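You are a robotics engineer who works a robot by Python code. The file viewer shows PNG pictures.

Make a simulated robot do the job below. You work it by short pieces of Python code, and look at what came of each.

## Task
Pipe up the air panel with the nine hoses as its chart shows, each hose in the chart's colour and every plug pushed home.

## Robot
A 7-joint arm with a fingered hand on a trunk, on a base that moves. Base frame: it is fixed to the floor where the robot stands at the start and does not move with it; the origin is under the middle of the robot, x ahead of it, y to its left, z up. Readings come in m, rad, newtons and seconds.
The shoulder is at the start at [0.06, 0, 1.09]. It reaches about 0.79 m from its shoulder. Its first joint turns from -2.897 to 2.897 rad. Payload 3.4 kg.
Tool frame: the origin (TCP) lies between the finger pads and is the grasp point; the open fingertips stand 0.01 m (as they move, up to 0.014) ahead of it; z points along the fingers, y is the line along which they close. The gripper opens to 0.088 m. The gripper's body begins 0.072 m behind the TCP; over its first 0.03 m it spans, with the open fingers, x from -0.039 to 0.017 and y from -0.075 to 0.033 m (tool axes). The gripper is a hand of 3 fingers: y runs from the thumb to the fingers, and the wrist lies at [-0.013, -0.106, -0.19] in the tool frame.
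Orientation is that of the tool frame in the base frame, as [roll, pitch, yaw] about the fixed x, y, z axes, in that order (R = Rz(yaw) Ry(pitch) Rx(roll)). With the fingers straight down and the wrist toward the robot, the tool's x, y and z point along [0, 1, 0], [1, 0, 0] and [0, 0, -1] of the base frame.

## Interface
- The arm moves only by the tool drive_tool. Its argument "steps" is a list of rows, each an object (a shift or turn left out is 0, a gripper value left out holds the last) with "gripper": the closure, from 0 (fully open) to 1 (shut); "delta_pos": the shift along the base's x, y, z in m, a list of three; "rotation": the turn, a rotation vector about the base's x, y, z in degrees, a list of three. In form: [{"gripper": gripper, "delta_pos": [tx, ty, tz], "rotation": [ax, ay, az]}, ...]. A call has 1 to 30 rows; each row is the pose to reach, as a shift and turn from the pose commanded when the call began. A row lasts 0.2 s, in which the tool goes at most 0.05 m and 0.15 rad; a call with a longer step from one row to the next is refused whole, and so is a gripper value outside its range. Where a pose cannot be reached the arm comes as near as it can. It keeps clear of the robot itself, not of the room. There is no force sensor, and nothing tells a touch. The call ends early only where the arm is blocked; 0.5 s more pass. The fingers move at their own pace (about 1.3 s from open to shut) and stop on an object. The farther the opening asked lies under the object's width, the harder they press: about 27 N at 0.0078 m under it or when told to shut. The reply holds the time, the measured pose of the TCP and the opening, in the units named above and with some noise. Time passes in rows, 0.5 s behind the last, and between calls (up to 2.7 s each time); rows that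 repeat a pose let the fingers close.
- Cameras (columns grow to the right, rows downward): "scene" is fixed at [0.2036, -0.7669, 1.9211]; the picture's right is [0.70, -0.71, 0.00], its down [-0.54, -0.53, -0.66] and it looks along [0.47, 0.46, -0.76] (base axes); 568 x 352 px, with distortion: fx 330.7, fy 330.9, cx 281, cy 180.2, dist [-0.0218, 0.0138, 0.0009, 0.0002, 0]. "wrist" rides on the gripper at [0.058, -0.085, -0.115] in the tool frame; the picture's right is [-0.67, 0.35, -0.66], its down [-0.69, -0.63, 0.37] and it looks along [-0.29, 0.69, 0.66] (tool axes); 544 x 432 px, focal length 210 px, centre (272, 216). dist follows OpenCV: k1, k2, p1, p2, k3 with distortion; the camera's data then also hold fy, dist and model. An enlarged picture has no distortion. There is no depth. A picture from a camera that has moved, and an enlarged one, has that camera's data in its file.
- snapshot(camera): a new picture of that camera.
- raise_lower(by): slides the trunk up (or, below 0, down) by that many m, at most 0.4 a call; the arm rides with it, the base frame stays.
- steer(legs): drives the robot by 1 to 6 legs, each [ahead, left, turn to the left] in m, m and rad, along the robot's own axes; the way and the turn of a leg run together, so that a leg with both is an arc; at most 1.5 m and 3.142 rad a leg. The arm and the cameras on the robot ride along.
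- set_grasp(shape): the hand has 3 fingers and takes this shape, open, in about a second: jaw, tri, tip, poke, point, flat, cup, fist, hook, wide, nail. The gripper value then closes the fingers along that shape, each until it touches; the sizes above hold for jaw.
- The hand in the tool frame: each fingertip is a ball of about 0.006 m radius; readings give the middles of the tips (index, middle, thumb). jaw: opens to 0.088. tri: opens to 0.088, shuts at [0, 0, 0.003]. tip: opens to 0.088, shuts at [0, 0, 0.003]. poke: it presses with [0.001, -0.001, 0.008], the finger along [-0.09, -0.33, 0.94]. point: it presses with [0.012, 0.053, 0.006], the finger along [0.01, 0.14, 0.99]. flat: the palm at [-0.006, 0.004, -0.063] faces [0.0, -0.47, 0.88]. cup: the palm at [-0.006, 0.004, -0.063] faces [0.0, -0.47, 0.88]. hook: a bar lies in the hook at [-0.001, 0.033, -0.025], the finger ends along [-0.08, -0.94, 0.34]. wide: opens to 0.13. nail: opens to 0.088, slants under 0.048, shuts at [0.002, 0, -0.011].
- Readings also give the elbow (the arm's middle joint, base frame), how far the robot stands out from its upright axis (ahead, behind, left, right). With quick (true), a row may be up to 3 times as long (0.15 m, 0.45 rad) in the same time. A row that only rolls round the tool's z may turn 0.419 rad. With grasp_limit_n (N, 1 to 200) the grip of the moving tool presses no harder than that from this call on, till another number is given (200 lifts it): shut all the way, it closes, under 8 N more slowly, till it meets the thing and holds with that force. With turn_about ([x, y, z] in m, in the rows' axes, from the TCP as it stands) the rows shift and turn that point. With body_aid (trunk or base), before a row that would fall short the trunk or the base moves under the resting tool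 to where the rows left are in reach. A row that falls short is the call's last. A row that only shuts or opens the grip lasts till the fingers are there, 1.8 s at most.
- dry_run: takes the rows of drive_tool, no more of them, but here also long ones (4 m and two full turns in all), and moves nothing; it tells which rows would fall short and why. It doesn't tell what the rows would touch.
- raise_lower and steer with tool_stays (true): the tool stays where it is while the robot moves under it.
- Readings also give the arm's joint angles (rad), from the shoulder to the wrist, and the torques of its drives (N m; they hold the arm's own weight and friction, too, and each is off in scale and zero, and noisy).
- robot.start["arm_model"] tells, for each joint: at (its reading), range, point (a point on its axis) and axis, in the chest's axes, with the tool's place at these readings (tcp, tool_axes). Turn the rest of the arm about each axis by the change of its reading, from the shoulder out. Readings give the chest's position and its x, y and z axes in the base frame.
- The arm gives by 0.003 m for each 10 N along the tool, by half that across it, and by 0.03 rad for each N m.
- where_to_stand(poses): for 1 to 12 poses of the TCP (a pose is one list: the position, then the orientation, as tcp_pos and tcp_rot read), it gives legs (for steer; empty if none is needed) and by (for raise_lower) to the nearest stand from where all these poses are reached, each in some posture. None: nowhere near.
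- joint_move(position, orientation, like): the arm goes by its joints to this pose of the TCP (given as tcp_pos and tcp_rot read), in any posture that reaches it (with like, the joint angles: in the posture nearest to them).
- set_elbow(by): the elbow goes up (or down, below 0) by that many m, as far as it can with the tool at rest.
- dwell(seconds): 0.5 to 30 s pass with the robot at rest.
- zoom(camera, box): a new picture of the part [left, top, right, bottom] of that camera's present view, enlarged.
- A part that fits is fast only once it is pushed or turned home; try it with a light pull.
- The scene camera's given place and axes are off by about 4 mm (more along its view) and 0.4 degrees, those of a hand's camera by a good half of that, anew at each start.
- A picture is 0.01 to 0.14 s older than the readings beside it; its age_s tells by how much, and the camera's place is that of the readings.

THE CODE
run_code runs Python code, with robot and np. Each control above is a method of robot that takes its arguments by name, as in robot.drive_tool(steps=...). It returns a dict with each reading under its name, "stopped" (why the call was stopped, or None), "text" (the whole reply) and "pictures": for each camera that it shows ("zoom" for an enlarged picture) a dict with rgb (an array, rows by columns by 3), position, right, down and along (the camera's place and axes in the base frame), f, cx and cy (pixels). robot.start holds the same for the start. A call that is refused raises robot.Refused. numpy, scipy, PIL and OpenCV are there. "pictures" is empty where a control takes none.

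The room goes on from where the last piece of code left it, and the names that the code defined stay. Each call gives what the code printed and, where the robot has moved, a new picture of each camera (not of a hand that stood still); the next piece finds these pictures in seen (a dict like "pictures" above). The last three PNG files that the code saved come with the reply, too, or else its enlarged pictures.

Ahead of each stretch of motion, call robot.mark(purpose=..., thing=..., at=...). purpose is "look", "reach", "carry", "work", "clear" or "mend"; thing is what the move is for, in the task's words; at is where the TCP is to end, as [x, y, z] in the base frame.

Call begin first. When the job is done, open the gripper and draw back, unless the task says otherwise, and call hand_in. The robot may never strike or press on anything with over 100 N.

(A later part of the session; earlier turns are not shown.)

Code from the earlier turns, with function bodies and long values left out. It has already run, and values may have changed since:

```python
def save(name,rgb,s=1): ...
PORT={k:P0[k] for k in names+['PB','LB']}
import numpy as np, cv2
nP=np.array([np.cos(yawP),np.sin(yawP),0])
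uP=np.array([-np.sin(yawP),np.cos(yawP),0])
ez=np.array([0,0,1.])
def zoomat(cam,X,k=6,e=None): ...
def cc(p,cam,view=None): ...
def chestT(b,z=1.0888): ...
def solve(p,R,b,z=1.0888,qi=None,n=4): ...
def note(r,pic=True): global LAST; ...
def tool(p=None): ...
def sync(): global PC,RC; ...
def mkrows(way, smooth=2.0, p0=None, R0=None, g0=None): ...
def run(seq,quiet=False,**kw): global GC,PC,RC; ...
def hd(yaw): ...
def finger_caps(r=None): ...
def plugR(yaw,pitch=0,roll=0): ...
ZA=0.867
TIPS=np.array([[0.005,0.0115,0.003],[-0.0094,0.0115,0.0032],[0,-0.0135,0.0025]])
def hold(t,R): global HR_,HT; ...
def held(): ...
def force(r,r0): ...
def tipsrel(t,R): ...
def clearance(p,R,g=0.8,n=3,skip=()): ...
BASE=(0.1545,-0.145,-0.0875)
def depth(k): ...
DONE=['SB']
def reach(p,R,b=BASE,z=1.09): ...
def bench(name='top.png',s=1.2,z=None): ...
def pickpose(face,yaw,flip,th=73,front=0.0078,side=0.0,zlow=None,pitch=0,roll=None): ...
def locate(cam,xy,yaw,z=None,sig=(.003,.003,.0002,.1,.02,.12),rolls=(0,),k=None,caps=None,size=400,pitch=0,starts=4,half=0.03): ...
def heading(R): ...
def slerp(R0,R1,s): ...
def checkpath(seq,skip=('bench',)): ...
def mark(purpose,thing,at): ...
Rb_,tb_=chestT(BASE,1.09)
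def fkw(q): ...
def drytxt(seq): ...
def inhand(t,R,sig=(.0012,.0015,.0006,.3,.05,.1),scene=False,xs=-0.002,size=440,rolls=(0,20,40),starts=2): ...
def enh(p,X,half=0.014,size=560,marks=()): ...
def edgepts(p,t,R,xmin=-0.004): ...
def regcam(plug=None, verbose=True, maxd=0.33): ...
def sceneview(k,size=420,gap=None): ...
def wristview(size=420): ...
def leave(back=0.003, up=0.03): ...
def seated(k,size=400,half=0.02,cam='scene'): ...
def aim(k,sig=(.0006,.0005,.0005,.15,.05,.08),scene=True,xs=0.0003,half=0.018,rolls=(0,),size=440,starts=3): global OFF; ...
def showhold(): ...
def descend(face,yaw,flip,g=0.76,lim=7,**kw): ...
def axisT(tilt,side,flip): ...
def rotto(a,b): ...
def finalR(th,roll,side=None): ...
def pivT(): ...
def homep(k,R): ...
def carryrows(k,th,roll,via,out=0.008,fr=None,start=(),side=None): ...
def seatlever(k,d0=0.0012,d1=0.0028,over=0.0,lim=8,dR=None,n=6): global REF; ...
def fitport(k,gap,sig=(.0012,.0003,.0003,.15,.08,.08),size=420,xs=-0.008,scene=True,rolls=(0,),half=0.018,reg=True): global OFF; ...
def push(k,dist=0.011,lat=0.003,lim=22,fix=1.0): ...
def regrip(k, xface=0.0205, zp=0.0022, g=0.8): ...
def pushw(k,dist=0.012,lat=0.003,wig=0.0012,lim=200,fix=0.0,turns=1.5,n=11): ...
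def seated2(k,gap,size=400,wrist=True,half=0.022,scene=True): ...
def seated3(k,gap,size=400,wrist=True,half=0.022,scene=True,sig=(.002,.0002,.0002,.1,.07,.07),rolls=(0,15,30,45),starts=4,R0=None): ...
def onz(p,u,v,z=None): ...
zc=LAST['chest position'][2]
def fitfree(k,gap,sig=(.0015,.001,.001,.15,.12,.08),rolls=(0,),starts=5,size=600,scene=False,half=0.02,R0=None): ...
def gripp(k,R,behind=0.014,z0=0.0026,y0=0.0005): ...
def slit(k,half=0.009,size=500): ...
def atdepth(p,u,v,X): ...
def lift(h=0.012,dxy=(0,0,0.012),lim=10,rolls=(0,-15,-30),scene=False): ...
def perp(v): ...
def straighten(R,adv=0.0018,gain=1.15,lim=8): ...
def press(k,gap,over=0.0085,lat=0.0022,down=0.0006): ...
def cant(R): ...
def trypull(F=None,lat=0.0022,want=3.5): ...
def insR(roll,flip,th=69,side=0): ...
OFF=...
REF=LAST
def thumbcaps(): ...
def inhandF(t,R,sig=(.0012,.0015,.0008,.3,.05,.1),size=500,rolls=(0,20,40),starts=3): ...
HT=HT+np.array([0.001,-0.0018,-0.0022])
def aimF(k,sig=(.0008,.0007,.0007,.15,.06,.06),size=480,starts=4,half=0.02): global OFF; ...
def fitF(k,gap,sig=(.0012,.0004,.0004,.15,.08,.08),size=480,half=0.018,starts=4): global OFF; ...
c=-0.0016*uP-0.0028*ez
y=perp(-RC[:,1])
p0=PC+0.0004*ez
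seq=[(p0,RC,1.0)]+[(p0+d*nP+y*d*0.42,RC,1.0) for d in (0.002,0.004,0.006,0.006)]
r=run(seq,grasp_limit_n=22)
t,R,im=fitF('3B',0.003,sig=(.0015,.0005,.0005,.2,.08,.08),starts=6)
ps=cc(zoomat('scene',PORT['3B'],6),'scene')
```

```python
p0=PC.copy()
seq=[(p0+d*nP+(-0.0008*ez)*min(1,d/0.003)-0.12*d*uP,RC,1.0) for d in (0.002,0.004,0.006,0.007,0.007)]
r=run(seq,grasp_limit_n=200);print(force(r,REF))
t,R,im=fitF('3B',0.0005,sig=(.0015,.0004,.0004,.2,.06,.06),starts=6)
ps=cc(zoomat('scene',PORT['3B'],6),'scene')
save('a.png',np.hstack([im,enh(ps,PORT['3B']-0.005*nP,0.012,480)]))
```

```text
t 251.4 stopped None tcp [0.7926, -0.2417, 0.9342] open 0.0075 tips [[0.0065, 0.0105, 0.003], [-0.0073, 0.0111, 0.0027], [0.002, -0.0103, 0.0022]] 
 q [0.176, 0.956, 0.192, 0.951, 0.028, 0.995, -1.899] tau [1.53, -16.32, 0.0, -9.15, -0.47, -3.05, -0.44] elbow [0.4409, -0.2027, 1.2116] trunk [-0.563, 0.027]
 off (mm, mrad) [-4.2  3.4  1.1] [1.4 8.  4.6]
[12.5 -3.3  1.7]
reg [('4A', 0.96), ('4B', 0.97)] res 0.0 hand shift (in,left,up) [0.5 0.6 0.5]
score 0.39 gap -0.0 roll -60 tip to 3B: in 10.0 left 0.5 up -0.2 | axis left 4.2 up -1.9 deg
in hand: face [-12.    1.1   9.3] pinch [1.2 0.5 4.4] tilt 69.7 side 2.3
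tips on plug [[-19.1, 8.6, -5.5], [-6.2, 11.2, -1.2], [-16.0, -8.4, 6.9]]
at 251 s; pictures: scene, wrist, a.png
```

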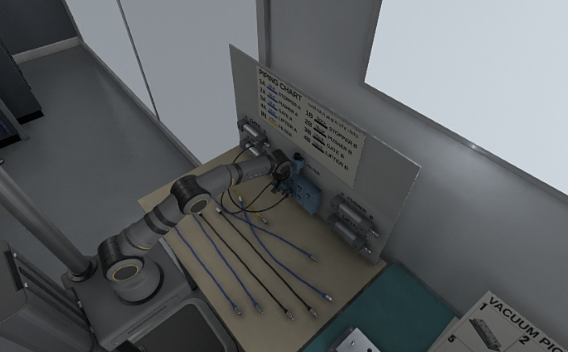

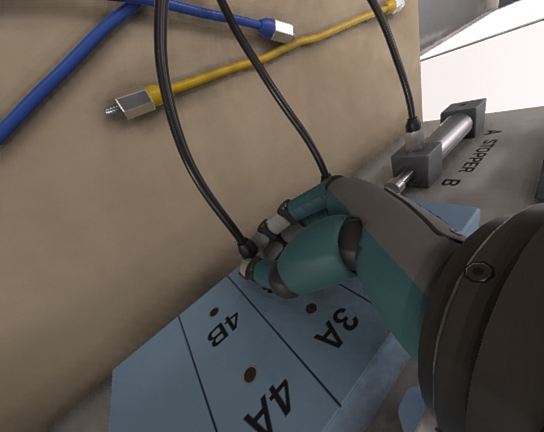

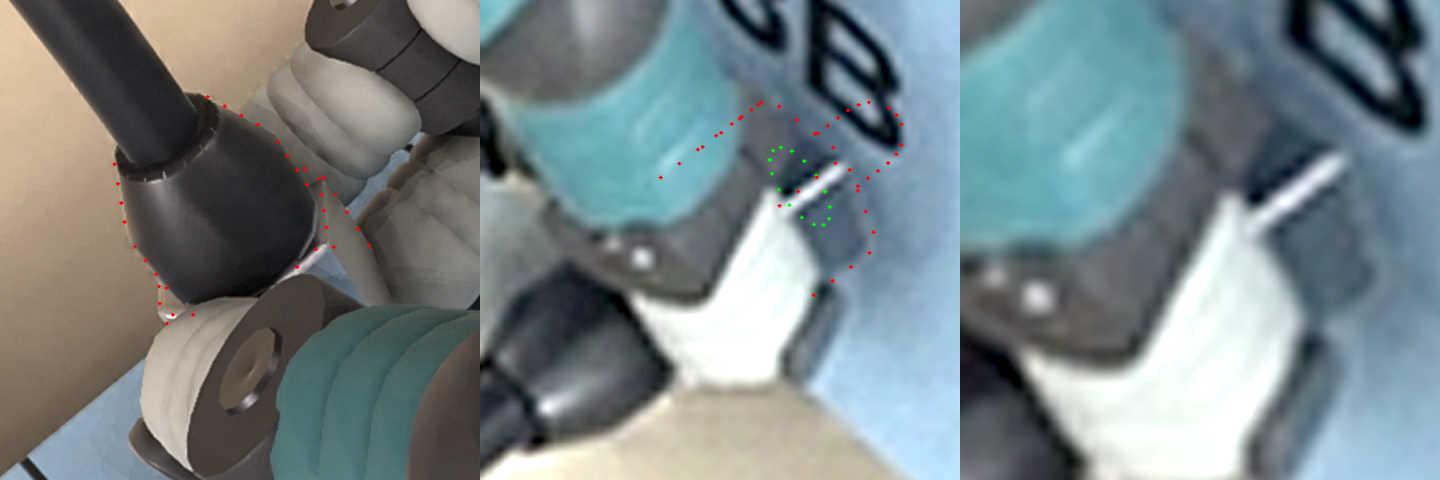

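```python
p0=PC.copy()
r=run([(p0+f*(0.0035*nP+0.0015*uP),RC,1.0) for f in (0.5,1,1)]);print(force(r,REF))
t,R,im0=fitF('3B',0.0002,sig=(.001,.0003,.0003,.2,.06,.06),starts=4)
r=trypull(lat=0.002,want=4)
t,R,im=fitF('3B',0.0002,sig=(.001,.0003,.0003,.2,.06,.06),starts=4)
save('a.png',np.hstack([im0[:,480:],im]))
```

```text
t 252.1 stopped None tcp [0.7943, -0.2395, 0.9345] open 0.0074 tips [[0.0065, 0.0105, 0.003], [-0.0072, 0.0097, 0.0023], [0.0023, -0.0102, 0.0019]] 
 q [0.171, 0.967, 0.19, 0.93, 0.026, 1.005, -1.894] tau [0.59, -16.87, 0.31, -9.89, -0.38, -3.84, -0.54] elbow [0.4418, -0.2026, 1.2079] trunk [-0.563, 0.027]
 off (mm, mrad) [-6.   4.   1.5] [ 1.6 11.1  3.3]
[16.3 -2.5  1.5]
reg [('4A', 0.96), ('4B', 0.97)] res 0.0 hand shift (in,left,up) [ 0.  -0.2  0.2]
score 0.47 gap 0.0 roll -61 tip to 3B: in 9.9 left 0.4 up -0.4 | axis left 1.6 up -2.6 deg
in hand: face [-10.6   0.5   9.3] pinch [2.4 0.4 4.1] tilt 68.0 side 0.5
tips on plug [[-18.1, 8.6, -5.6], [-5.7, 10.7, -0.1], [-14.8, -8.1, 7.0]]
 off (mm, mrad) [1.4 0.9 1.9] [-1.1  0.7  0.8]
pull [ 1.7 -0.3  0.2]
reg [('4A', 0.96), ('4B', 0.97)] res 0.0 hand shift (in,left,up) [-0.8 -0.  -0.3]
score 0.43 gap -0.6 roll -60 tip to 3B: in 10.6 left 0.2 up 0.1 | axis left 1.9 up 0.3 deg
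in hand: face [-13.5   0.1   9.4] pinch [-0.4  0.2  4.7] tilt 70.3 side -0.3
tips on plug [[-21.1, 8.5, -5.8], [-7.4, 10.7, -1.4], [-16.6, -8.5, 7.0]]
at 253 s; pictures: scene, wrist, a.png
```

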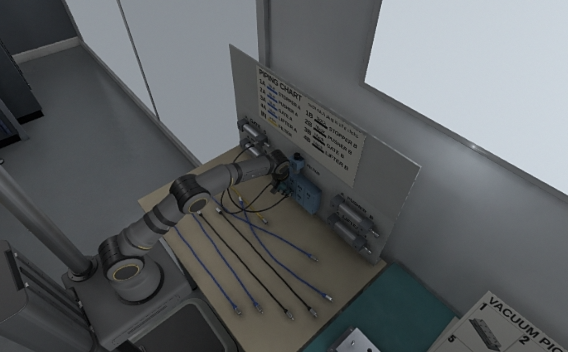

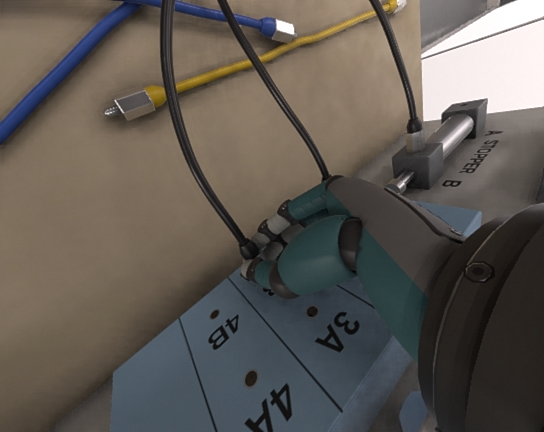

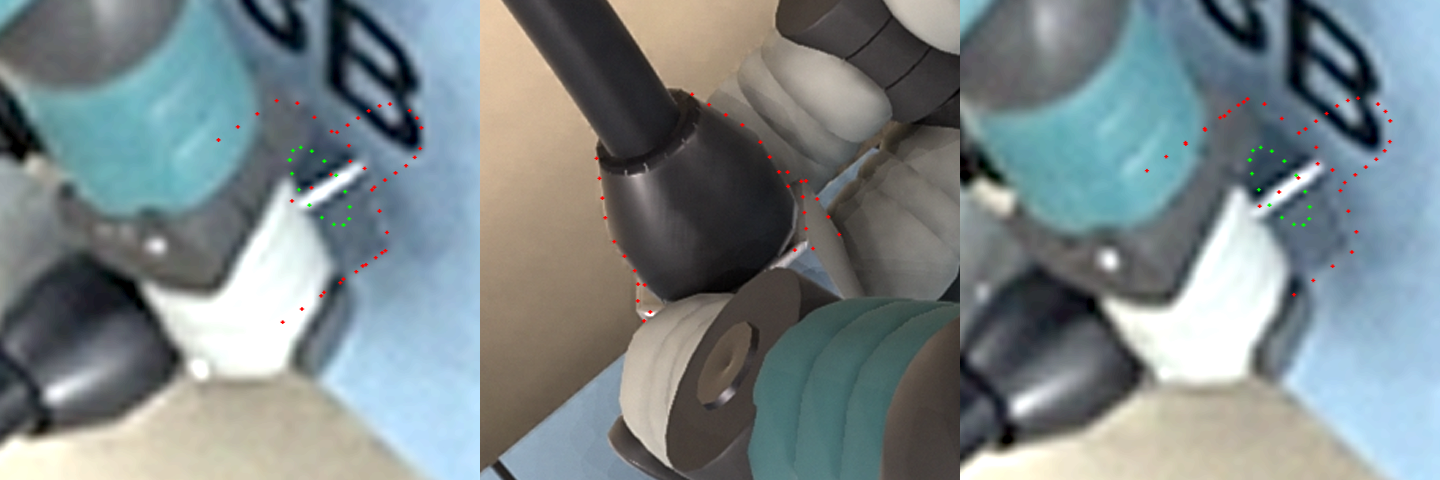

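```python
bench()
print('BASE',BASE,LAST['robot x, y, heading'])
BR=(BASE[0]+0.102*np.sin(BASE[2]),BASE[1]-0.102*np.cos(BASE[2]),BASE[2]);print(BR)
ims=[];FP={}
for nm,xy,yw in (('K2R',(0.54,-0.585),-93),('K4R',(0.484,-0.539),-93),('B1R',(0.61,-0.59),-85),('B2R',(0.685,-0.465),-87)):
    t,R,im=locate('scene',np.array(xy),yw,rolls=(0,30),size=300,starts=2);FP[nm]=(t,heading(R));ims.append(im)
    for flip,roll in ((False,3),(False,-8),(True,8)):
        p,Rr=pickpose(t,heading(R),flip,th=89,roll=roll,front=0.009,zlow=-0.003);q,e=solve(p,Rr,BR,zc)
        print('  ',nm,flip,roll,'reach %.3f'%reach(p,Rr,BR,zc),q.round(2),round(e,4))
save('a.png',np.hstack(ims))
```

```text
BASE (0.1545, -0.145, -0.0875) [0.1553, -0.1447, -0.088]
(np.float64(0.1455863843129437), np.float64(-0.24660978031362663), -0.0875)
scene face [ 0.5401 -0.5958  0.8676] ypr [-95.    0.6  -1.3] score 0.58
   K2R False 3 reach 0.538 [ 0.19  1.24 -0.8   0.96  0.36  1.61  2.36] 0.0
   K2R False -8 reach 0.571 [ 0.35  1.45 -0.7   0.49  0.22  1.93  2.45] 0.0
   K2R True 8 reach 0.386 [ 1.78  1.01  1.04  1.92 -0.54  0.19 -0.7 ] 0.0
scene face [ 0.4827 -0.5485  0.8676] ypr [-94.2   0.4  -8.6] score 0.54
   K4R False 3 reach 0.463 [-0.11  1.08 -0.96  1.52  0.42  1.38  2.23] 0.0
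   K4R False -8 reach 0.496 [-0.05  1.2  -0.92  1.31  0.33  1.58  2.3 ] 0.0
   K4R True 8 reach 0.318 [ 2.06  0.96  1.14  2.22 -0.8   0.13 -0.53] 0.0
scene face [ 0.6107 -0.6015  0.8676] ypr [-82.1   2.1  -2.5] score 0.66
   B1R False 3 reach 0.582 [ 0.34  1.46 -0.7   0.37  0.27  1.8   2.33] 0.0087
   B1R False -8 reach 0.611 [ 0.28  1.48 -0.74  0.4   0.2   1.87  2.32] 0.0415
   B1R True 8 reach 0.454 [ 1.41  1.01  0.79  1.57  0.2   0.42 -1.42] 0.0
scene face [ 0.6859 -0.4754  0.8676] ypr [-82.8  -0.5  52.7] score 0.57
   B2R False 3 reach 0.598 [ 0.1   1.45 -0.65  0.38  0.34  1.87  2.58] 0.0263
   B2R False -8 reach 0.633 [ 0.14  1.56 -0.63  0.18  0.26  2.    2.59] 0.066
   B2R True 8 reach 0.421 [ 1.2   0.98  0.89  1.75 -0.56  0.14 -0.46] 0.0
at 253 s; pictures: top.png, a.png
```

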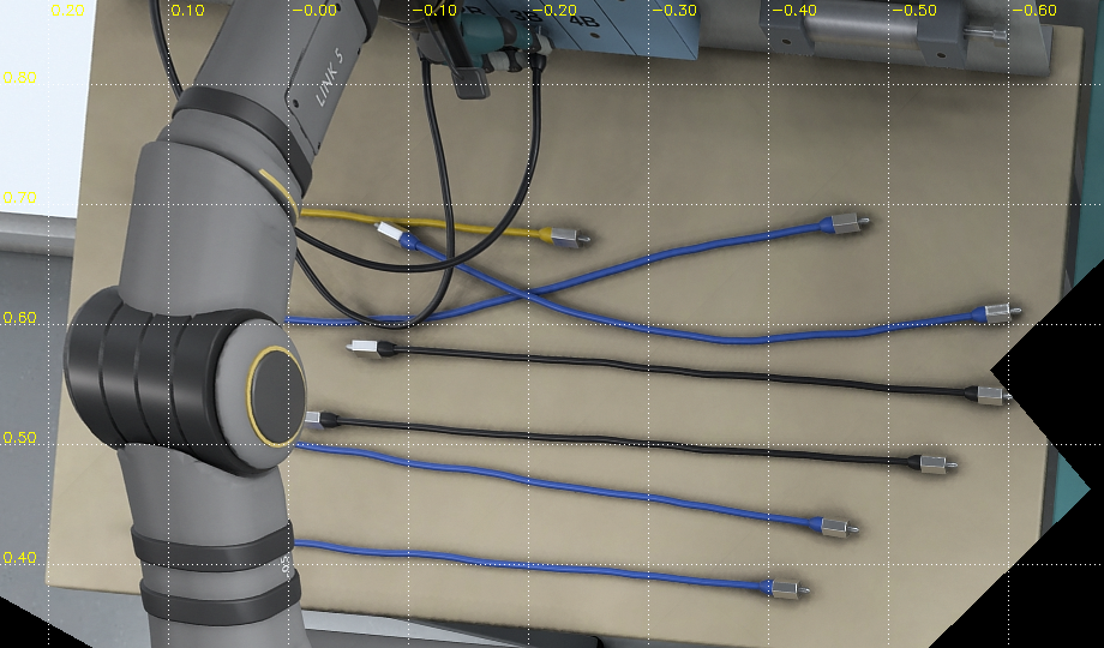

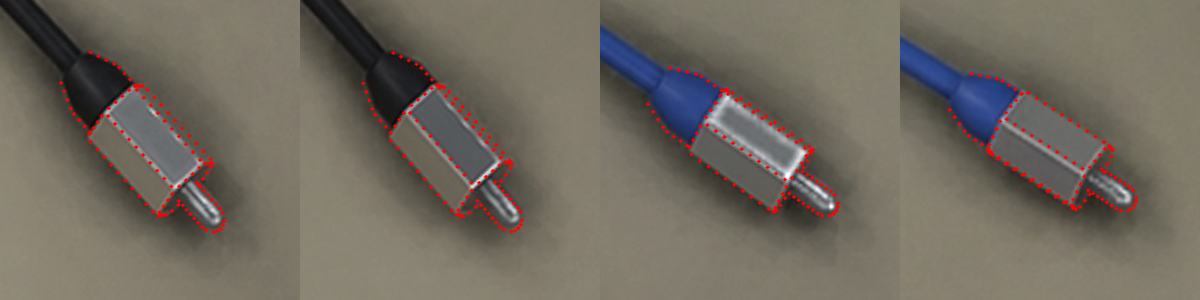

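```python
D0=list(DONE)
def survey(k,done,b,flips=(False,),rolls=range(-50,51,10),ths=(69,),verbose=True):
    global DONE
    old=DONE;DONE=done
    for flip in flips:
        for th in ths:
            for roll in rolls:
                Rr=insR(roll,flip,th);p=PORT[k]-nP*0.012-Rr@np.array([0,0,0.003]);rc=reach(p+0.006*nP,Rr,b,zc)
                c=[x for x in clearance(p,Rr,0.78,6) if x[0].split('-')[0] not in('finger','thumb') or x[0].split('-')[1] not in (k,'valve','filter')][:2]
                if rc<0.567 and c[0][1]>0:
                    q,e=solve(p,Rr,b,zc);print(k,'F' if flip else 'N',th,roll,c,'reach %.3f'%rc,'q7 %.2f'%q[6],'' if e<1e-3 else 'IK!')
    DONE=old
base=['SB','1B','GB','3B']
survey('LB',base,BR,ths=(69,74),rolls=range(-40,31,10))
survey('4B',base+['LB'],BR,ths=(69,74),rolls=range(-40,51,10))
survey('LA',base+['LB','4B'],BR,flips=(True,False),ths=(69,),rolls=range(-60,31,10))
```

```text
LB N 69 -40 [('thumb-Lbarrel', 11.0), ('finger-Lbarrel', 12.5)] reach 0.520 q7 -0.61 
LB N 69 -30 [('cam-PA', 1.6), ('thumb-Lbarrel', 11.0)] reach 0.518 q7 -0.70 
LB N 69 0 [('cam-PA', 4.3), ('cam-Pbarrel', 5.3)] reach 0.533 q7 1.56 
LB N 69 10 [('thumb-Lbarrel', 11.1), ('finger-Lrod', 12.5)] reach 0.544 q7 1.33 
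LB N 69 20 [('thumb-Lbarrel', 11.5), ('finger-Lrod', 12.5)] reach 0.557 q7 1.26 
LB N 74 -40 [('cam-plate', 7.6), ('thumb-Lbarrel', 9.9)] reach 0.534 q7 -0.76 
LB N 74 0 [('cam-PA', 3.2), ('cam-Pbarrel', 3.5)] reach 0.548 q7 1.32 
LB N 74 10 [('cam-plate', 7.6), ('thumb-Lbarrel', 10.0)] reach 0.559 q7 1.26 
4B N 69 -10 [('thumb-plug3B', 3.9), ('thumb-hose3B', 12.4)] reach 0.533 q7 2.06 
4B N 69 0 [('thumb-plug3B', 6.6), ('cam-filter', 8.9)] reach 0.525 q7 1.98 
4B N 69 40 [('cam-plate', 20.7), ('palm-valve', 22.2)] reach 0.512 q7 1.61 
4B N 69 50 [('cam-plate', 20.7), ('palm-valve', 22.2)] reach 0.513 q7 1.51 
4B N 74 -10 [('thumb-plug3B', 3.8), ('cam-plate', 7.6)] reach 0.548 q7 2.00 
4B N 74 0 [('thumb-plug3B', 6.7), ('cam-plate', 7.6)] reach 0.541 q7 1.93 
4B N 74 40 [('cam-plate', 7.6), ('palm-valve', 15.6)] reach 0.528 q7 1.58 
4B N 74 50 [('cam-plate', 7.6), ('palm-valve', 15.6)] reach 0.530 q7 1.50 
LA F 69 -60 [('palm-valve', 3.8), ('thumb-Lbarrel', 13.3)] reach 0.537 q7 -1.66 
LA F 69 -50 [('palm-valve', 6.6), ('thumb-Lbarrel', 13.2)] reach 0.541 q7 -1.76 
LA F 69 -40 [('palm-valve', 12.3), ('thumb-Lbarrel', 12.8)] reach 0.547 q7 -1.86 
LA F 69 -30 [('palm-PA', 8.4), ('thumb-Lbarrel', 12.2)] reach 0.556 q7 -1.95 
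LA F 69 -20 [('palm-PA', 7.9), ('palm-Pbarrel', 11.3)] reach 0.566 q7 -2.03 
LA N 69 -20 [('finger-Lbarrel', 6.1), ('cam-valve', 9.0)] reach 0.511 q7 1.98 
LA N 69 -10 [('finger-Lbarrel', 5.5), ('cam-plate', 20.7)] reach 0.510 q7 1.86 
LA N 69 0 [('finger-Lbarrel', 5.5), ('thumb-Lbarrel', 20.1)] reach 0.512 q7 1.75 
LA N 69 10 [('finger-Lbarrel', 5.5), ('thumb-Lbarrel', 18.4)] reach 0.516 q7 1.64 
LA N 69 20 [('finger-Lbarrel', 5.5), ('thumb-Lbarrel', 16.7)] reach 0.522 q7 1.43 
LA N 69 30 [('finger-Lbarrel', 5.5), ('thumb-Lbarrel', 15.2)] reach 0.531 q7 1.35
at 253 s; pictures: none, as the robot has not moved
```

```python
r=run([(PC-0.0015*nP,RC,1.0),(PC-0.003*nP,RC,1.0)],quiet=True);print('pull',force(r,REF))
t,R,im0=fitF('3B',0.0002,sig=(.001,.0003,.0003,.2,.06,.06),starts=3)
DONE=['SB','1B','GB','3B']
face=np.array([0.523,-0.005,ZA]);yaw=85
KW=dict(th=80,roll=-6,front=0.009,side=0.0005,zlow=-0.0032)
pg,Rg=pickpose(face,yaw,False,**KW)
rows,p2=leave(0.0015)
way=[dict(p=p2+np.array([-0.04,0.0,0.035]),R=slerp(RC,Rg,0.1),v=0.03),dict(p=np.array([0.60,-0.13,1.0]),R=slerp(RC,Rg,0.6)),dict(p=pg+np.array([0.0,-0.005,0.07]),R=Rg),dict(p=pg+0.035*ez,v=0.02)]
seq=mkrows(way,p0=p2,g0=0.77);ok=checkpath(seq)
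if ok and (PORT['3B']-t)@nP<0.001:
    mark('clear','black hose plug in 3B',p2);run(rows,quiet=True)
    mark('reach','black hose, plug for 4B',pg);r=run(seq)
    t,R,im=locate('wrist',face-0.01*hd(yaw),yaw,rolls=(0,15,30,45),caps=finger_caps())
    t2,R2_,im2=locate('scene',t-0.01*R[:,0],yaw,rolls=(0,),starts=2)
    save('a.png',np.hstack([im,im2,seated('3B')]))
```

```text
off (mm, mrad) [ 2.4 -0.6  0.6] [-1.3  0.9 -0.1]
pull [-3.8  0.3  0.6]
reg [('4A', 0.97), ('4B', 0.97)] res 0.0 hand shift (in,left,up) [-0.5  0.5  0.3]
score 0.47 gap -0.8 roll -57 tip to 3B: in 10.8 left -0.1 up -0.2 | axis left 2.1 up 0.5 deg
in hand: face [-15.4   0.3   9.5] pinch [-2.2  0.4  4.9] tilt 70.5 side -0.2
tips on plug [[-22.3, 7.2, -5.3], [-9.2, 10.3, -1.7], [-16.2, -7.1, 7.4]]
18 rows; least clearance (0, ('finger-plug1B', 24.3)) would fall short: row 14, 15, 16, 17, 18 (row 14: joint 4 at its end (1 is at the shoulder); short by 0.022 m and 0.105 rad; the last pose is in reach with the trunk moved by -0.15 m; with body_aid the robot looks for a place from which the rows are in reach)
at 254 s; pictures: scene, wrist, 1138_zoom.png, 1139_zoom.png, 1140_zoom.png
```

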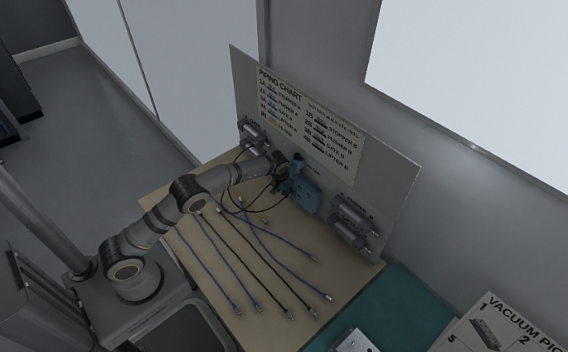

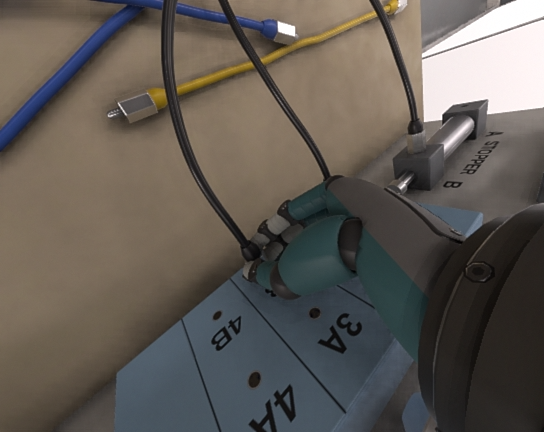

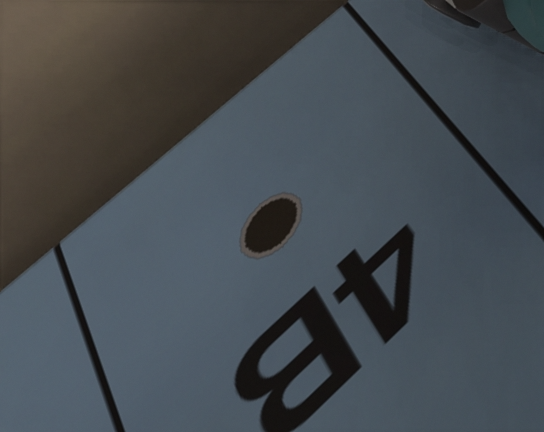

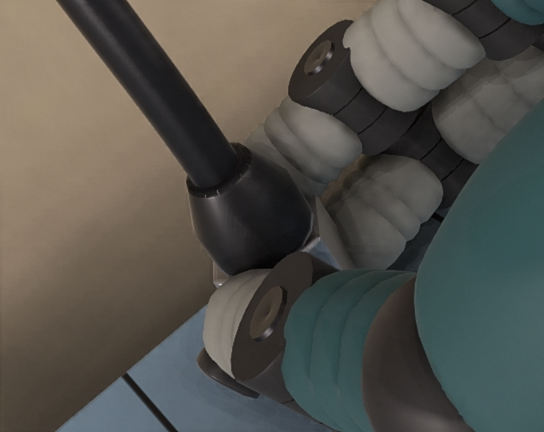

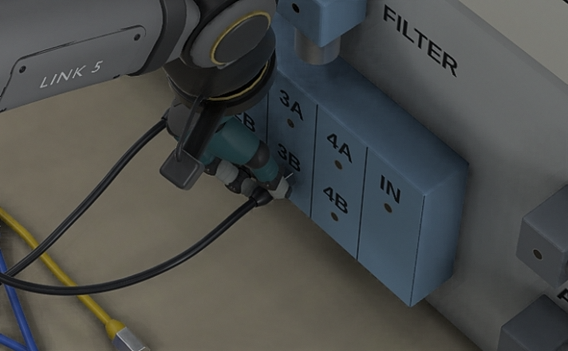

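```python
pm=np.array([0.63,-0.13,1.0]);Rm=slerp(RC,Rg,0.6)
way=[dict(p=p2+np.array([-0.04,0.0,0.035]),R=slerp(RC,Rg,0.1),v=0.03),dict(p=pm,R=Rm)]
seq=mkrows(way,p0=p2,g0=0.77);ok=checkpath(seq)
if ok:
    mark('clear','black hose plug in 3B',p2);run(rows,quiet=True)
    mark('reach','black hose, plug for 4B',pg);r=run(seq)
    r=robot.steer(legs=[[0,-0.100,0]],tool_stays=True);note(r);print(r['text'][:900])
    b=r['robot x, y, heading'];BASE=(b[0],b[1],b[2]);sync();print(PC,reach(pg,Rg,BASE,zc))
```

```text
11 rows; least clearance (0, ('finger-plug1B', 23.8)) every row is in reach
 off (mm, mrad) [0.5 1.  0.4] [-0.6  1.6  1.1]
t 258.3 stopped None tcp [0.6297, -0.1287, 1.0001] open 0.0214 tips [[0.0056, 0.0164, 0.0025], [-0.0089, 0.0154, 0.002], [-0.0002, -0.0176, 0.0021]] 
 q [0.23, 0.077, 0.262, 2.117, 0.571, 0.435, -1.155] tau [-0.26, -7.01, 0.2, -4.44, 0.1, -0.18, 0.06] elbow [0.2698, -0.1593, 1.346] trunk [-0.563, 0.027]
 off (mm, mrad) [1.2 2.  0.8] [0.5 3.7 1.6]
t: 260.9
tcp_pos: [0.6297, -0.1292, 0.9998]
tcp_rot: [-3.104, 0.154, 2.16]
opening: 0.0214
shape: jaw
fingertips: [[0.0056, 0.0164, 0.0025], [-0.0089, 0.0154, 0.002], [-0.0002, -0.0176, 0.0021]]
joint angles: [-0.061, 0.14, 0.272, 2.046, 0.133, 0.347, -0.517]
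joint torques: [-0.04, -6.81, 0.17, -4.78, 0.05, -0.5, 0.04]
elbow: [0.2754, -0.2435, 1.345]
trunk travel left (down, up): [-0.563, 0.027]
robot x, y, heading: [0.1489, -0.2461, -0.09]
stands out: [0.52, 0.265, 0.277, 0.263]
chest position: [0.1458, -0.2446, 1.0892]
chest axes: [[0.9962, -0.0871, 0.0003], [0.0871, 0.9962, -0.0009], [-0.0003, 0.0009, 1.0]]
[ 0.6312 -0.1285  1.0004] 0.2741425096036486
at 261 s; pictures: scene, wrist
```

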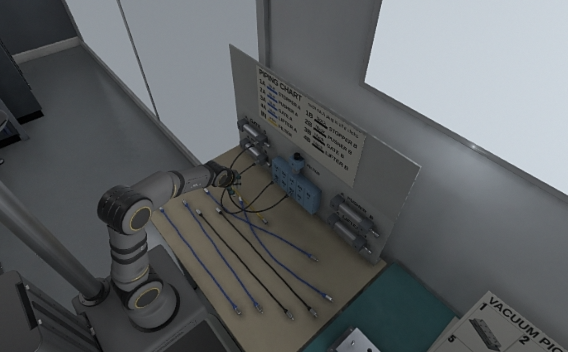

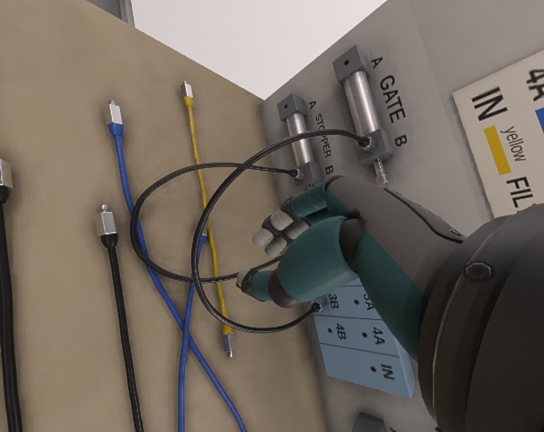

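```python
def setbase():
    global BASE,Rb_,tb_,zc
    c=LAST['chest position'];ax=LAST['chest axes'][0];BASE=(c[0],c[1],float(np.arctan2(ax[1],ax[0])));zc=c[2];Rb_,tb_=chestT(BASE,zc)
setbase();print(BASE,fkw(np.array(LAST['joint angles']))[0])
PC=PC-np.array([0.0012,0.0005,0.0004])
t2,R2_,im2=locate('scene',face-0.01*hd(yaw),yaw,rolls=(0,),starts=3)
face=t2.copy();face[2]=ZA;yaw=heading(R2_)
pg,Rg=pickpose(face,yaw,False,**KW);print(((TIPS@Rg.T+pg-face)@plugR(yaw)*1e3).round(1))
way=[dict(p=pg+np.array([0.01,-0.01,0.08]),R=Rg),dict(p=pg+0.035*ez,v=0.02)]
seq=mkrows(way);ok=checkpath(seq);print(drytxt(mkrows(way+[dict(p=pg)])))
save('a.png',np.hstack([im2,seated('3B')]))
```

```text
(0.1458, -0.2446, -0.08721046990205808) [ 0.6313 -0.1307  0.999 ]
scene face [ 0.5219 -0.0107  0.8676] ypr [86.6 -0.3  0.6] score 0.61
[[ -9.  -11.9  -0.2]
 [-23.1 -12.1  -2.9]
 [-14.   13.   -3.2]]
10 rows; least clearance (0, ('finger-hoseGB', 117.8)) every row is in reach
every row is in reach
3B score 0.56 gap 0.3 tip to 3B: in 9.7 left 0.3 up 0.1 | axis left 2.1 up 0.7 deg
at 261 s; pictures: scene, wrist, a.png
```

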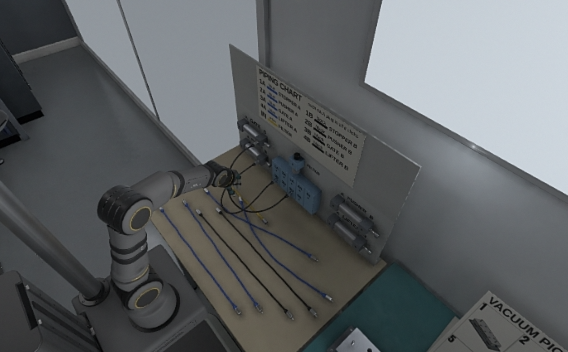

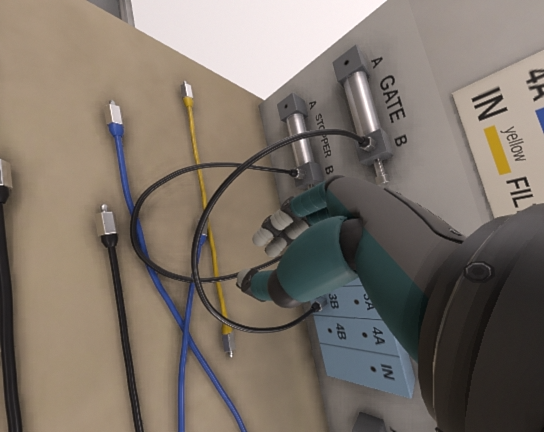

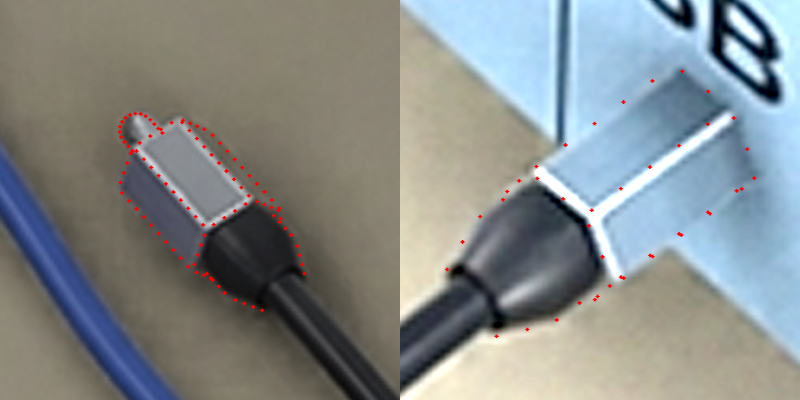

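```python
r=run(seq,quiet=True)
t,R,im0=locate('wrist',face-0.01*hd(yaw),yaw,rolls=(0,),caps=finger_caps(),starts=3)
print('diff',((t-face)*1e3).round(1))
if np.linalg.norm(t-face)<0.004:
    face=(face+t)/2;face[2]=ZA;yaw=(yaw+heading(R))/2
    r=descend(face,yaw,False,g=0.77,lim=10,**KW)
    t,R,im=inhand(face,plugR(yaw),rolls=(0,15,-15,30));tipsrel(t,R);save('a.png',im)
else: save('a.png',im0)
```

```text
off (mm, mrad) [-0.2  0.1 -0. ] [-3.9 -3.3  2.3]
wrist face [ 0.5214 -0.0113  0.8676] ypr [85.3  1.2  0.8] score 0.54
diff [-0.4 -0.6 -0. ]
t 266.1 stopped None tcp [0.5212, -0.027, 0.8714] open 0.0094 tips [[0.0047, 0.0091, 0.0041], [-0.0097, 0.008, 0.003], [0.0002, -0.0145, 0.0023]] 
 q [-0.812, 0.353, 0.056, 2.423, -2.121, 0.531, 2.918] tau [0.64, -4.25, -0.18, -0.88, -0.01, -0.05, -0.05] elbow [0.293, -0.1645, 1.322] trunk [-0.563, 0.027]
 off (mm, mrad) [ 0.7 -1.   1.9] [-0.2 -2.   3.1]
score 0.53 [ 0.5203 -0.0109  0.867 ] [86.6  0.6 -3.4]
in hand: face [14.7 -2.6  5.5] pinch [ 0.9 -2.4  3. ] tilt 79.5 side -0.5
tips on plug [[-10.2, -11.6, 0.8], [-24.5, -10.5, -0.9], [-14.7, 12.1, -0.8]]
at 266 s; pictures: scene, wrist, a.png
```

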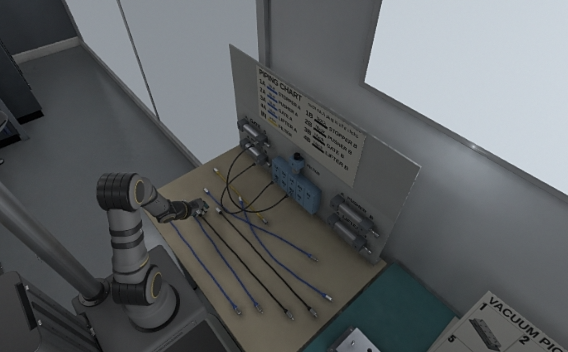

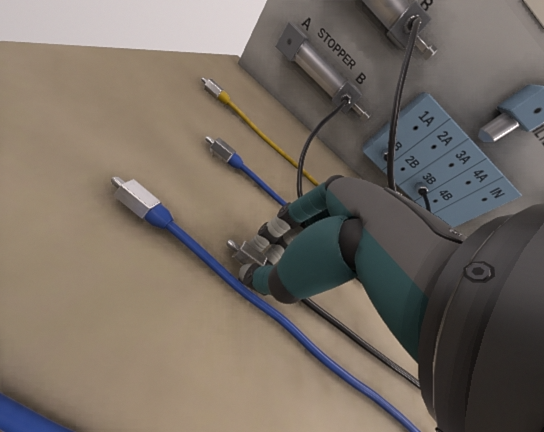

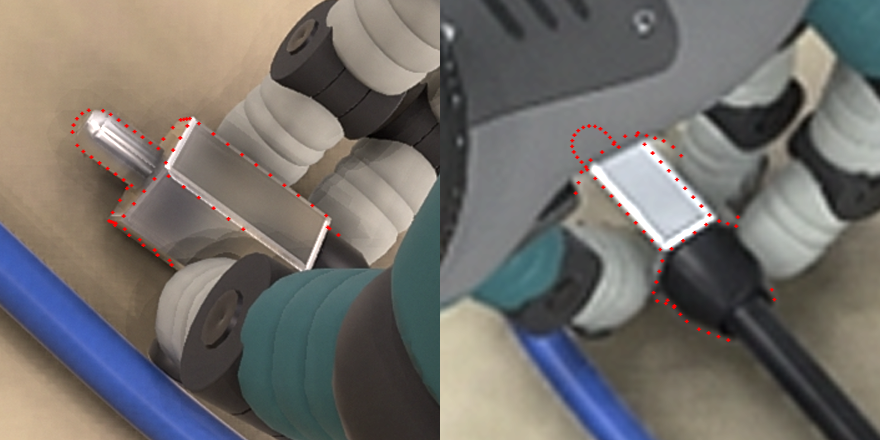

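```python
mark('carry','black hose, plug for 4B',PORT['4B']-0.03*nP)
print(drytxt(mkrows([dict(p=PC+0.024*ez+np.array([0.005,0,0]))])))
ok,im0=lift(dxy=(0.005,0,0.012),rolls=(0,15,-15,30));save('a.png',im0);print(ok,LAST['joint angles'])
```

```text
every row is in reach
 off (mm, mrad) [ 0.4 -1.1 -0.1] [-3.3 -2.2  4.9]
open 0.0001 [[0.0049, 0.003, 0.0039], [-0.0087, 0.0033, 0.0027], [0.0, -0.0061, 0.0035]]
score 0.25 [ 0.5199 -0.0097  0.8882] [82.2  2.1 34.3]
in hand: face [15.6 -7.8  5.8] pinch [ 2.  -8.7  2.9] tilt 77.7 side 3.8
tips on plug [[-10.1, -11.4, 0.9], [-23.6, -12.8, -0.7], [-15.6, -2.8, -0.7]]
depth 2.4 flats off by -11
False [-0.815, 0.274, 0.04, 2.419, -2.004, 0.483, 2.779]
at 268 s; pictures: scene, wrist, a.png
```

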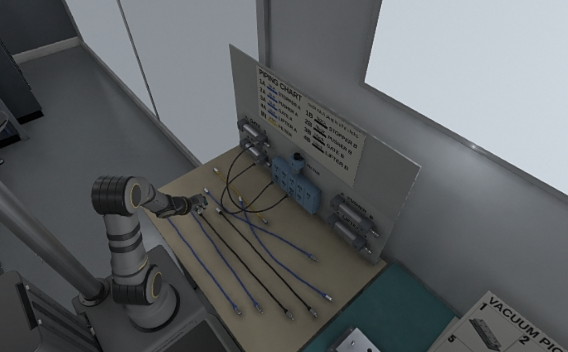

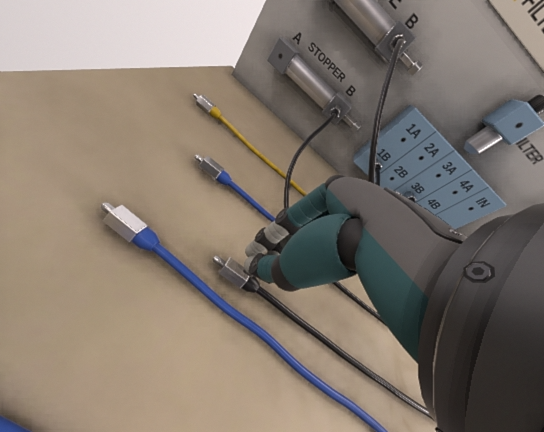

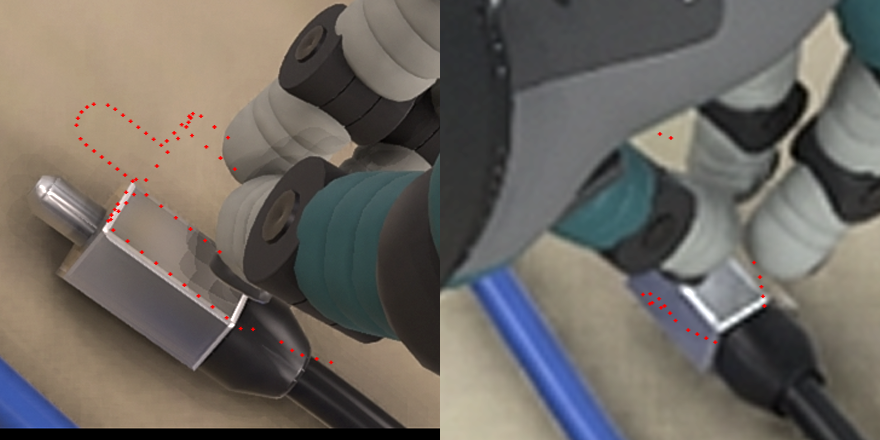

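```python
t,R,im0=locate('wrist',face-0.01*hd(yaw),yaw,rolls=(0,),caps=finger_caps(),starts=3)
KN=dict(th=89,roll=3.5,front=0.009,side=-0.0005,zlow=-0.003)
face=t.copy();face[2]=ZA;yaw=heading(R)
pg,Rg=pickpose(face,yaw,False,**KN);mark('mend','black hose, plug for 4B',pg)
seq=mkrows([dict(p=pg+0.018*ez,R=Rg,g=0.77,n=2.5),dict(p=pg,v=0.008)],1.3);print(drytxt(seq))
r=run(seq+[(pg,Rg,1.0)],grasp_limit_n=10)
t,R,im=inhand(face,plugR(yaw),rolls=(0,-15,15,30));tipsrel(t,R);save('a.png',np.hstack([cv2.resize(im0,(440,440)),im]))
```

```text
wrist face [ 0.5226 -0.0112  0.8676] ypr [86.2  0.5 -4.9] score 0.53
every row is in reach
t 271.2 stopped None tcp [0.5235, -0.027, 0.8699] open 0.0117 tips [[0.0047, 0.0121, 0.003], [-0.0092, 0.0106, 0.0029], [0.0001, -0.011, 0.0015]] 
 q [-0.82, 0.37, 0.031, 2.257, -1.393, 0.429, 2.115] tau [0.16, -7.44, 0.27, -2.45, 0.06, -0.03, -0.03] elbow [0.2991, -0.1647, 1.3207] trunk [-0.563, 0.027]
 off (mm, mrad) [-0.1 -1.9  2.2] [-1.1 -1.7 -0.7]
score 0.55 [ 0.5253 -0.0118  0.8685] [84.2 -0.8 -5.6]
in hand: face [15.5  1.1  2.6] pinch [1.5 0.6 2.6] tilt 89.9 side 1.9
tips on plug [[-10.4, -11.3, -1.1], [-24.4, -10.3, -1.0], [-15.8, 11.5, 1.8]]
at 271 s; pictures: scene, wrist, a.png
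```

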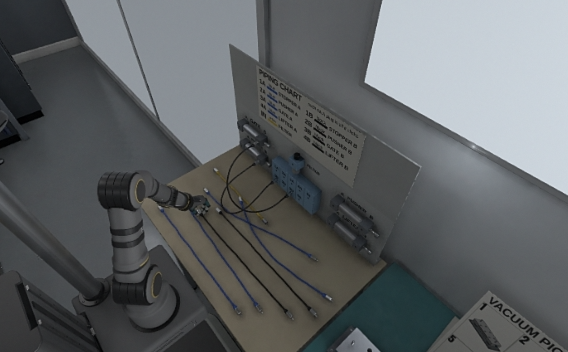

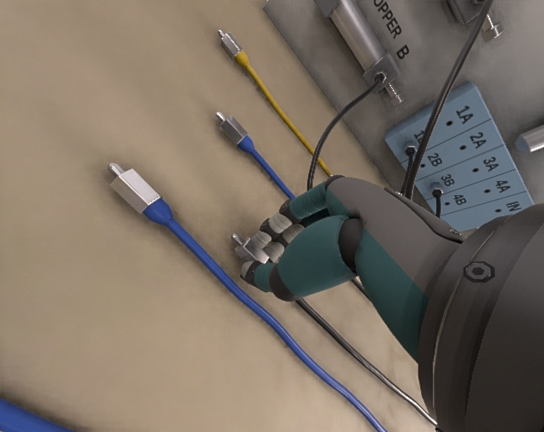

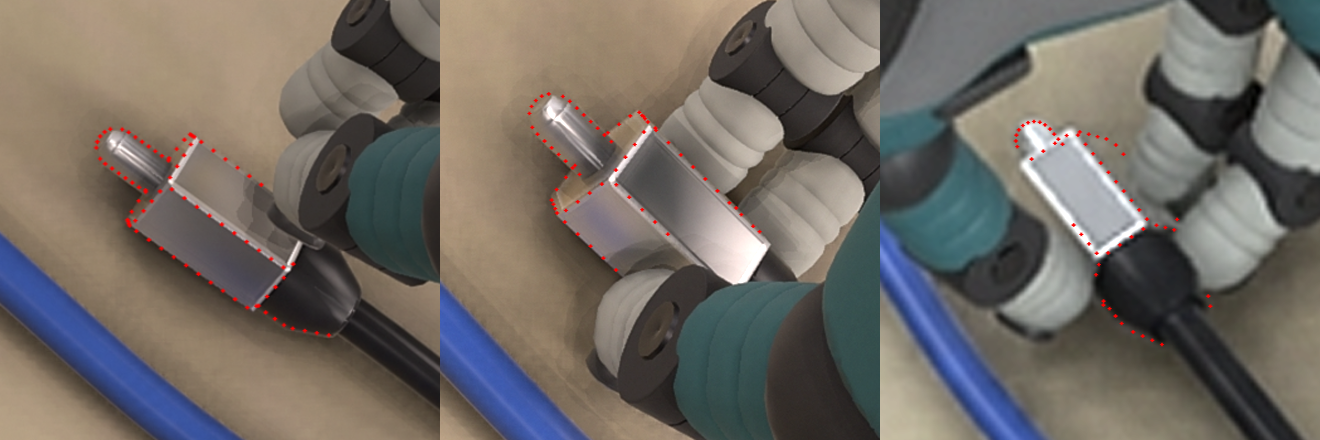

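```python
mark('carry','black hose, plug for 4B',PORT['4B']-0.03*nP)
ok,im0=lift(dxy=(0.003,-0.003,0.012))
def aimN(k,scene=True,sig=(.001,.0007,.001,.15,.1,.06),size=440):
    t,R,im=aim(k,sig=sig,scene=scene,size=size,xs=-0.003);tipsrel(t-OFF,R);gripinfo(t-OFF,R);return t,R,im
def gripinfo(t,R):
    tp,Rt=tool();yv=R.T@Rt[:,1];mis=(np.degrees(np.arctan2(yv[2],yv[1]))%60)-30;a=HR_[:,0];z0=(HT-a*HT[0]/a[0])[2]
    print('depth %.1f flats off by %.0f'%(z0*1e3,mis))
if ok:
    seq=carryrows('4B',73,0,[np.array([0.555,-0.10,0.965]),np.array([0.66,-0.26,0.965])],fr=[0.25,0.85])
    ok=checkpath(seq)
if ok:
    r=run(seq,grasp_limit_n=16);t,R,im=aimN('4B');save('a.png',np.hstack([im0[:,:440],im]))
else: save('a.png',im0)
```

```text
off (mm, mrad) [ 1.2 -0.6  0.5] [-1.5 -2.5 -0. ]
open 0.011 [[0.0047, 0.0121, 0.003], [-0.0092, 0.0106, 0.0029], [0.0001, -0.011, 0.0015]]
score 0.51 [ 0.5292 -0.0138  0.8909] [82.9 -1.1 -4.9]
in hand: face [15.1  0.8  2.5] pinch [1.1 0.1 2.6] tilt 90.4 side 3.2
tips on plug [[-9.8, -11.8, -1.2], [-23.7, -11.1, -0.9], [-15.6, 10.9, 1.7]]
depth 2.6 flats off by -22
at 273 s; pictures: scene, wrist, a.png
```

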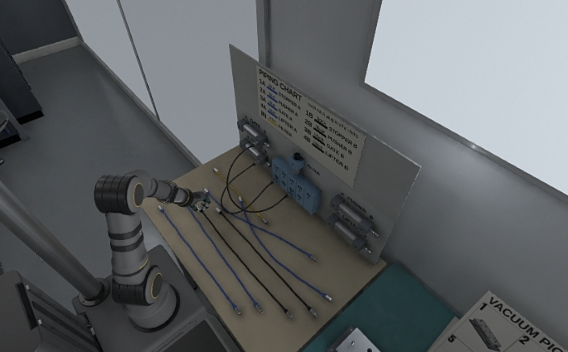

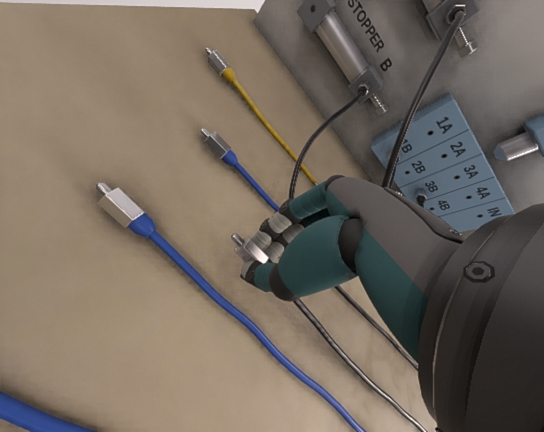

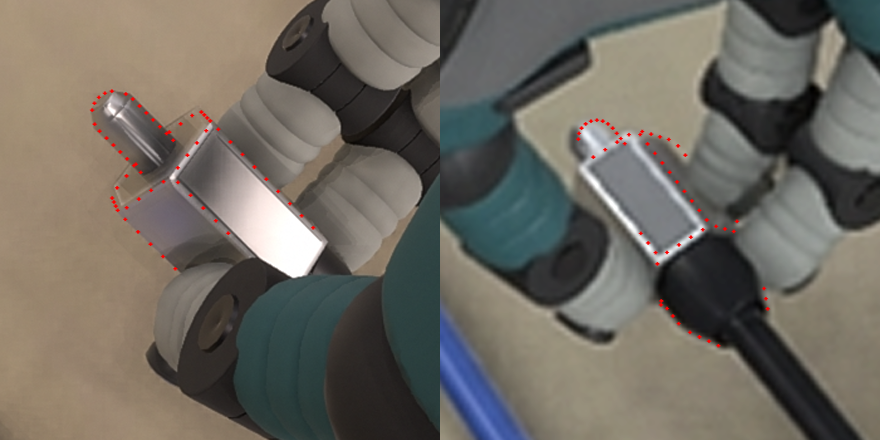

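```python
r=run([(PC,RC,1.0)]*3,grasp_limit_n=200)
t,R=held();t,R,im=inhand(t,R,rolls=(0,-15,-30));tipsrel(t,R);gripinfo(t,R);save('a.png',im)
```

```text
t 273.8 stopped None tcp [0.5271, -0.0293, 0.8923] open 0.0088 tips [[0.0039, 0.0112, 0.0031], [-0.0089, 0.0086, 0.0024], [0.0011, -0.0097, 0.0023]] 
 q [-0.778, 0.297, 0.061, 2.258, -1.253, 0.445, 1.944] tau [-0.07, -7.94, 0.17, -3.56, -0.15, 0.02, 0.02] elbow [0.2886, -0.1792, 1.3287] trunk [-0.563, 0.027]
 off (mm, mrad) [ 1.2 -0.6  0.4] [-1.3 -2.4 -0.1]
score 0.53 [ 0.5311 -0.0136  0.891 ] [ 79.5  -3.9 -11.5]
in hand: face [15.5  2.6  2.1] pinch [1.6 1.  2.9] tilt 93.4 side 6.4
tips on plug [[-10.6, -9.8, -1.0], [-23.5, -8.8, 0.6], [-15.6, 10.5, 1.4]]
depth 3.0 flats off by -15
at 274 s; pictures: scene, wrist, a.png
```

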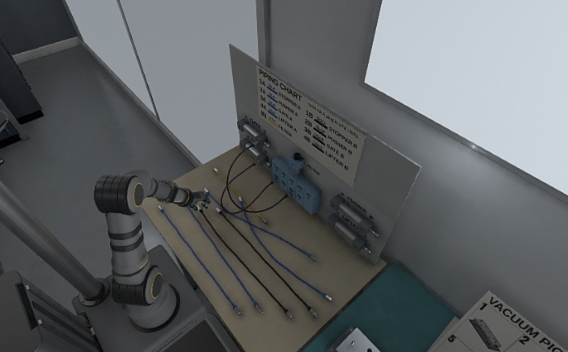

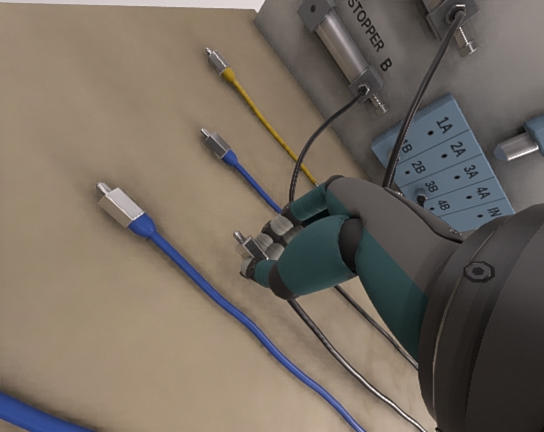

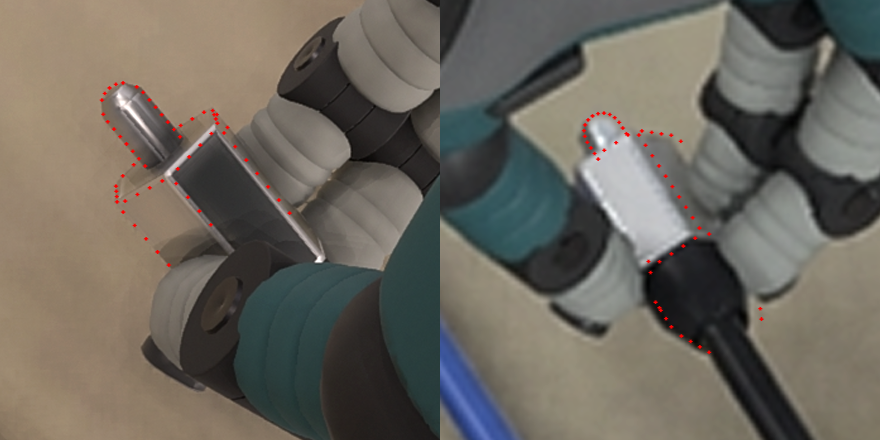

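```python
seq=carryrows('4B',73,0,[np.array([0.555,-0.10,0.965]),np.array([0.66,-0.26,0.965])],fr=[0.25,0.85],side=3)
ok=checkpath(seq)
if ok:
    r=run(seq,grasp_limit_n=200);t,R,im=aimN('4B');save('a.png',im)
```

```text
at home [('finger-valve', 3.9), ('thumb-plug3B', 6.7), ('cam-filter', 10.2)] reach 0.528
18 rows; least clearance (17, ('thumb-plug3B', 13.9)) every row is in reach
t 278.0 stopped None tcp [0.7709, -0.283, 0.9259] open 0.0083 tips [[0.0061, 0.0095, 0.0028], [-0.0069, 0.011, 0.003], [0.0002, -0.0101, 0.0022]] 
 q [-0.349, 0.88, -0.18, 1.225, -0.665, 1.012, 2.213] tau [0.47, -14.02, -0.84, -4.38, -0.32, -0.05, 0.05] elbow [0.4217, -0.1999, 1.2301] trunk [-0.563, 0.027]
 off (mm, mrad) [ 0.9 -1.6  0.2] [-0.8 -2.1  1.9]
reg [('2A', 0.92), ('3A', 0.82), ('4A', 0.76), ('2B', 0.9), ('IN', 0.84), ('4B', 0.57), ('PA', 0.67)] res 0.2 hand shift (in,left,up) [-0.6  0.8  0. ]
score 0.35 roll -16
in hand: face [15.6  1.2  3.6] pinch [1.6 1.8 4.8] tilt 94.9 side -2.4
tip to 4B: in -7.4 left 2.0 up -0.0 | axis left 5.3 up 22.0 deg
tips on plug [[-9.7, -7.8, 1.7], [-22.7, -8.8, 2.7], [-14.7, 12.0, 2.5]]
depth 4.9 flats off by -15
at 278 s; pictures: scene, wrist, a.png
```

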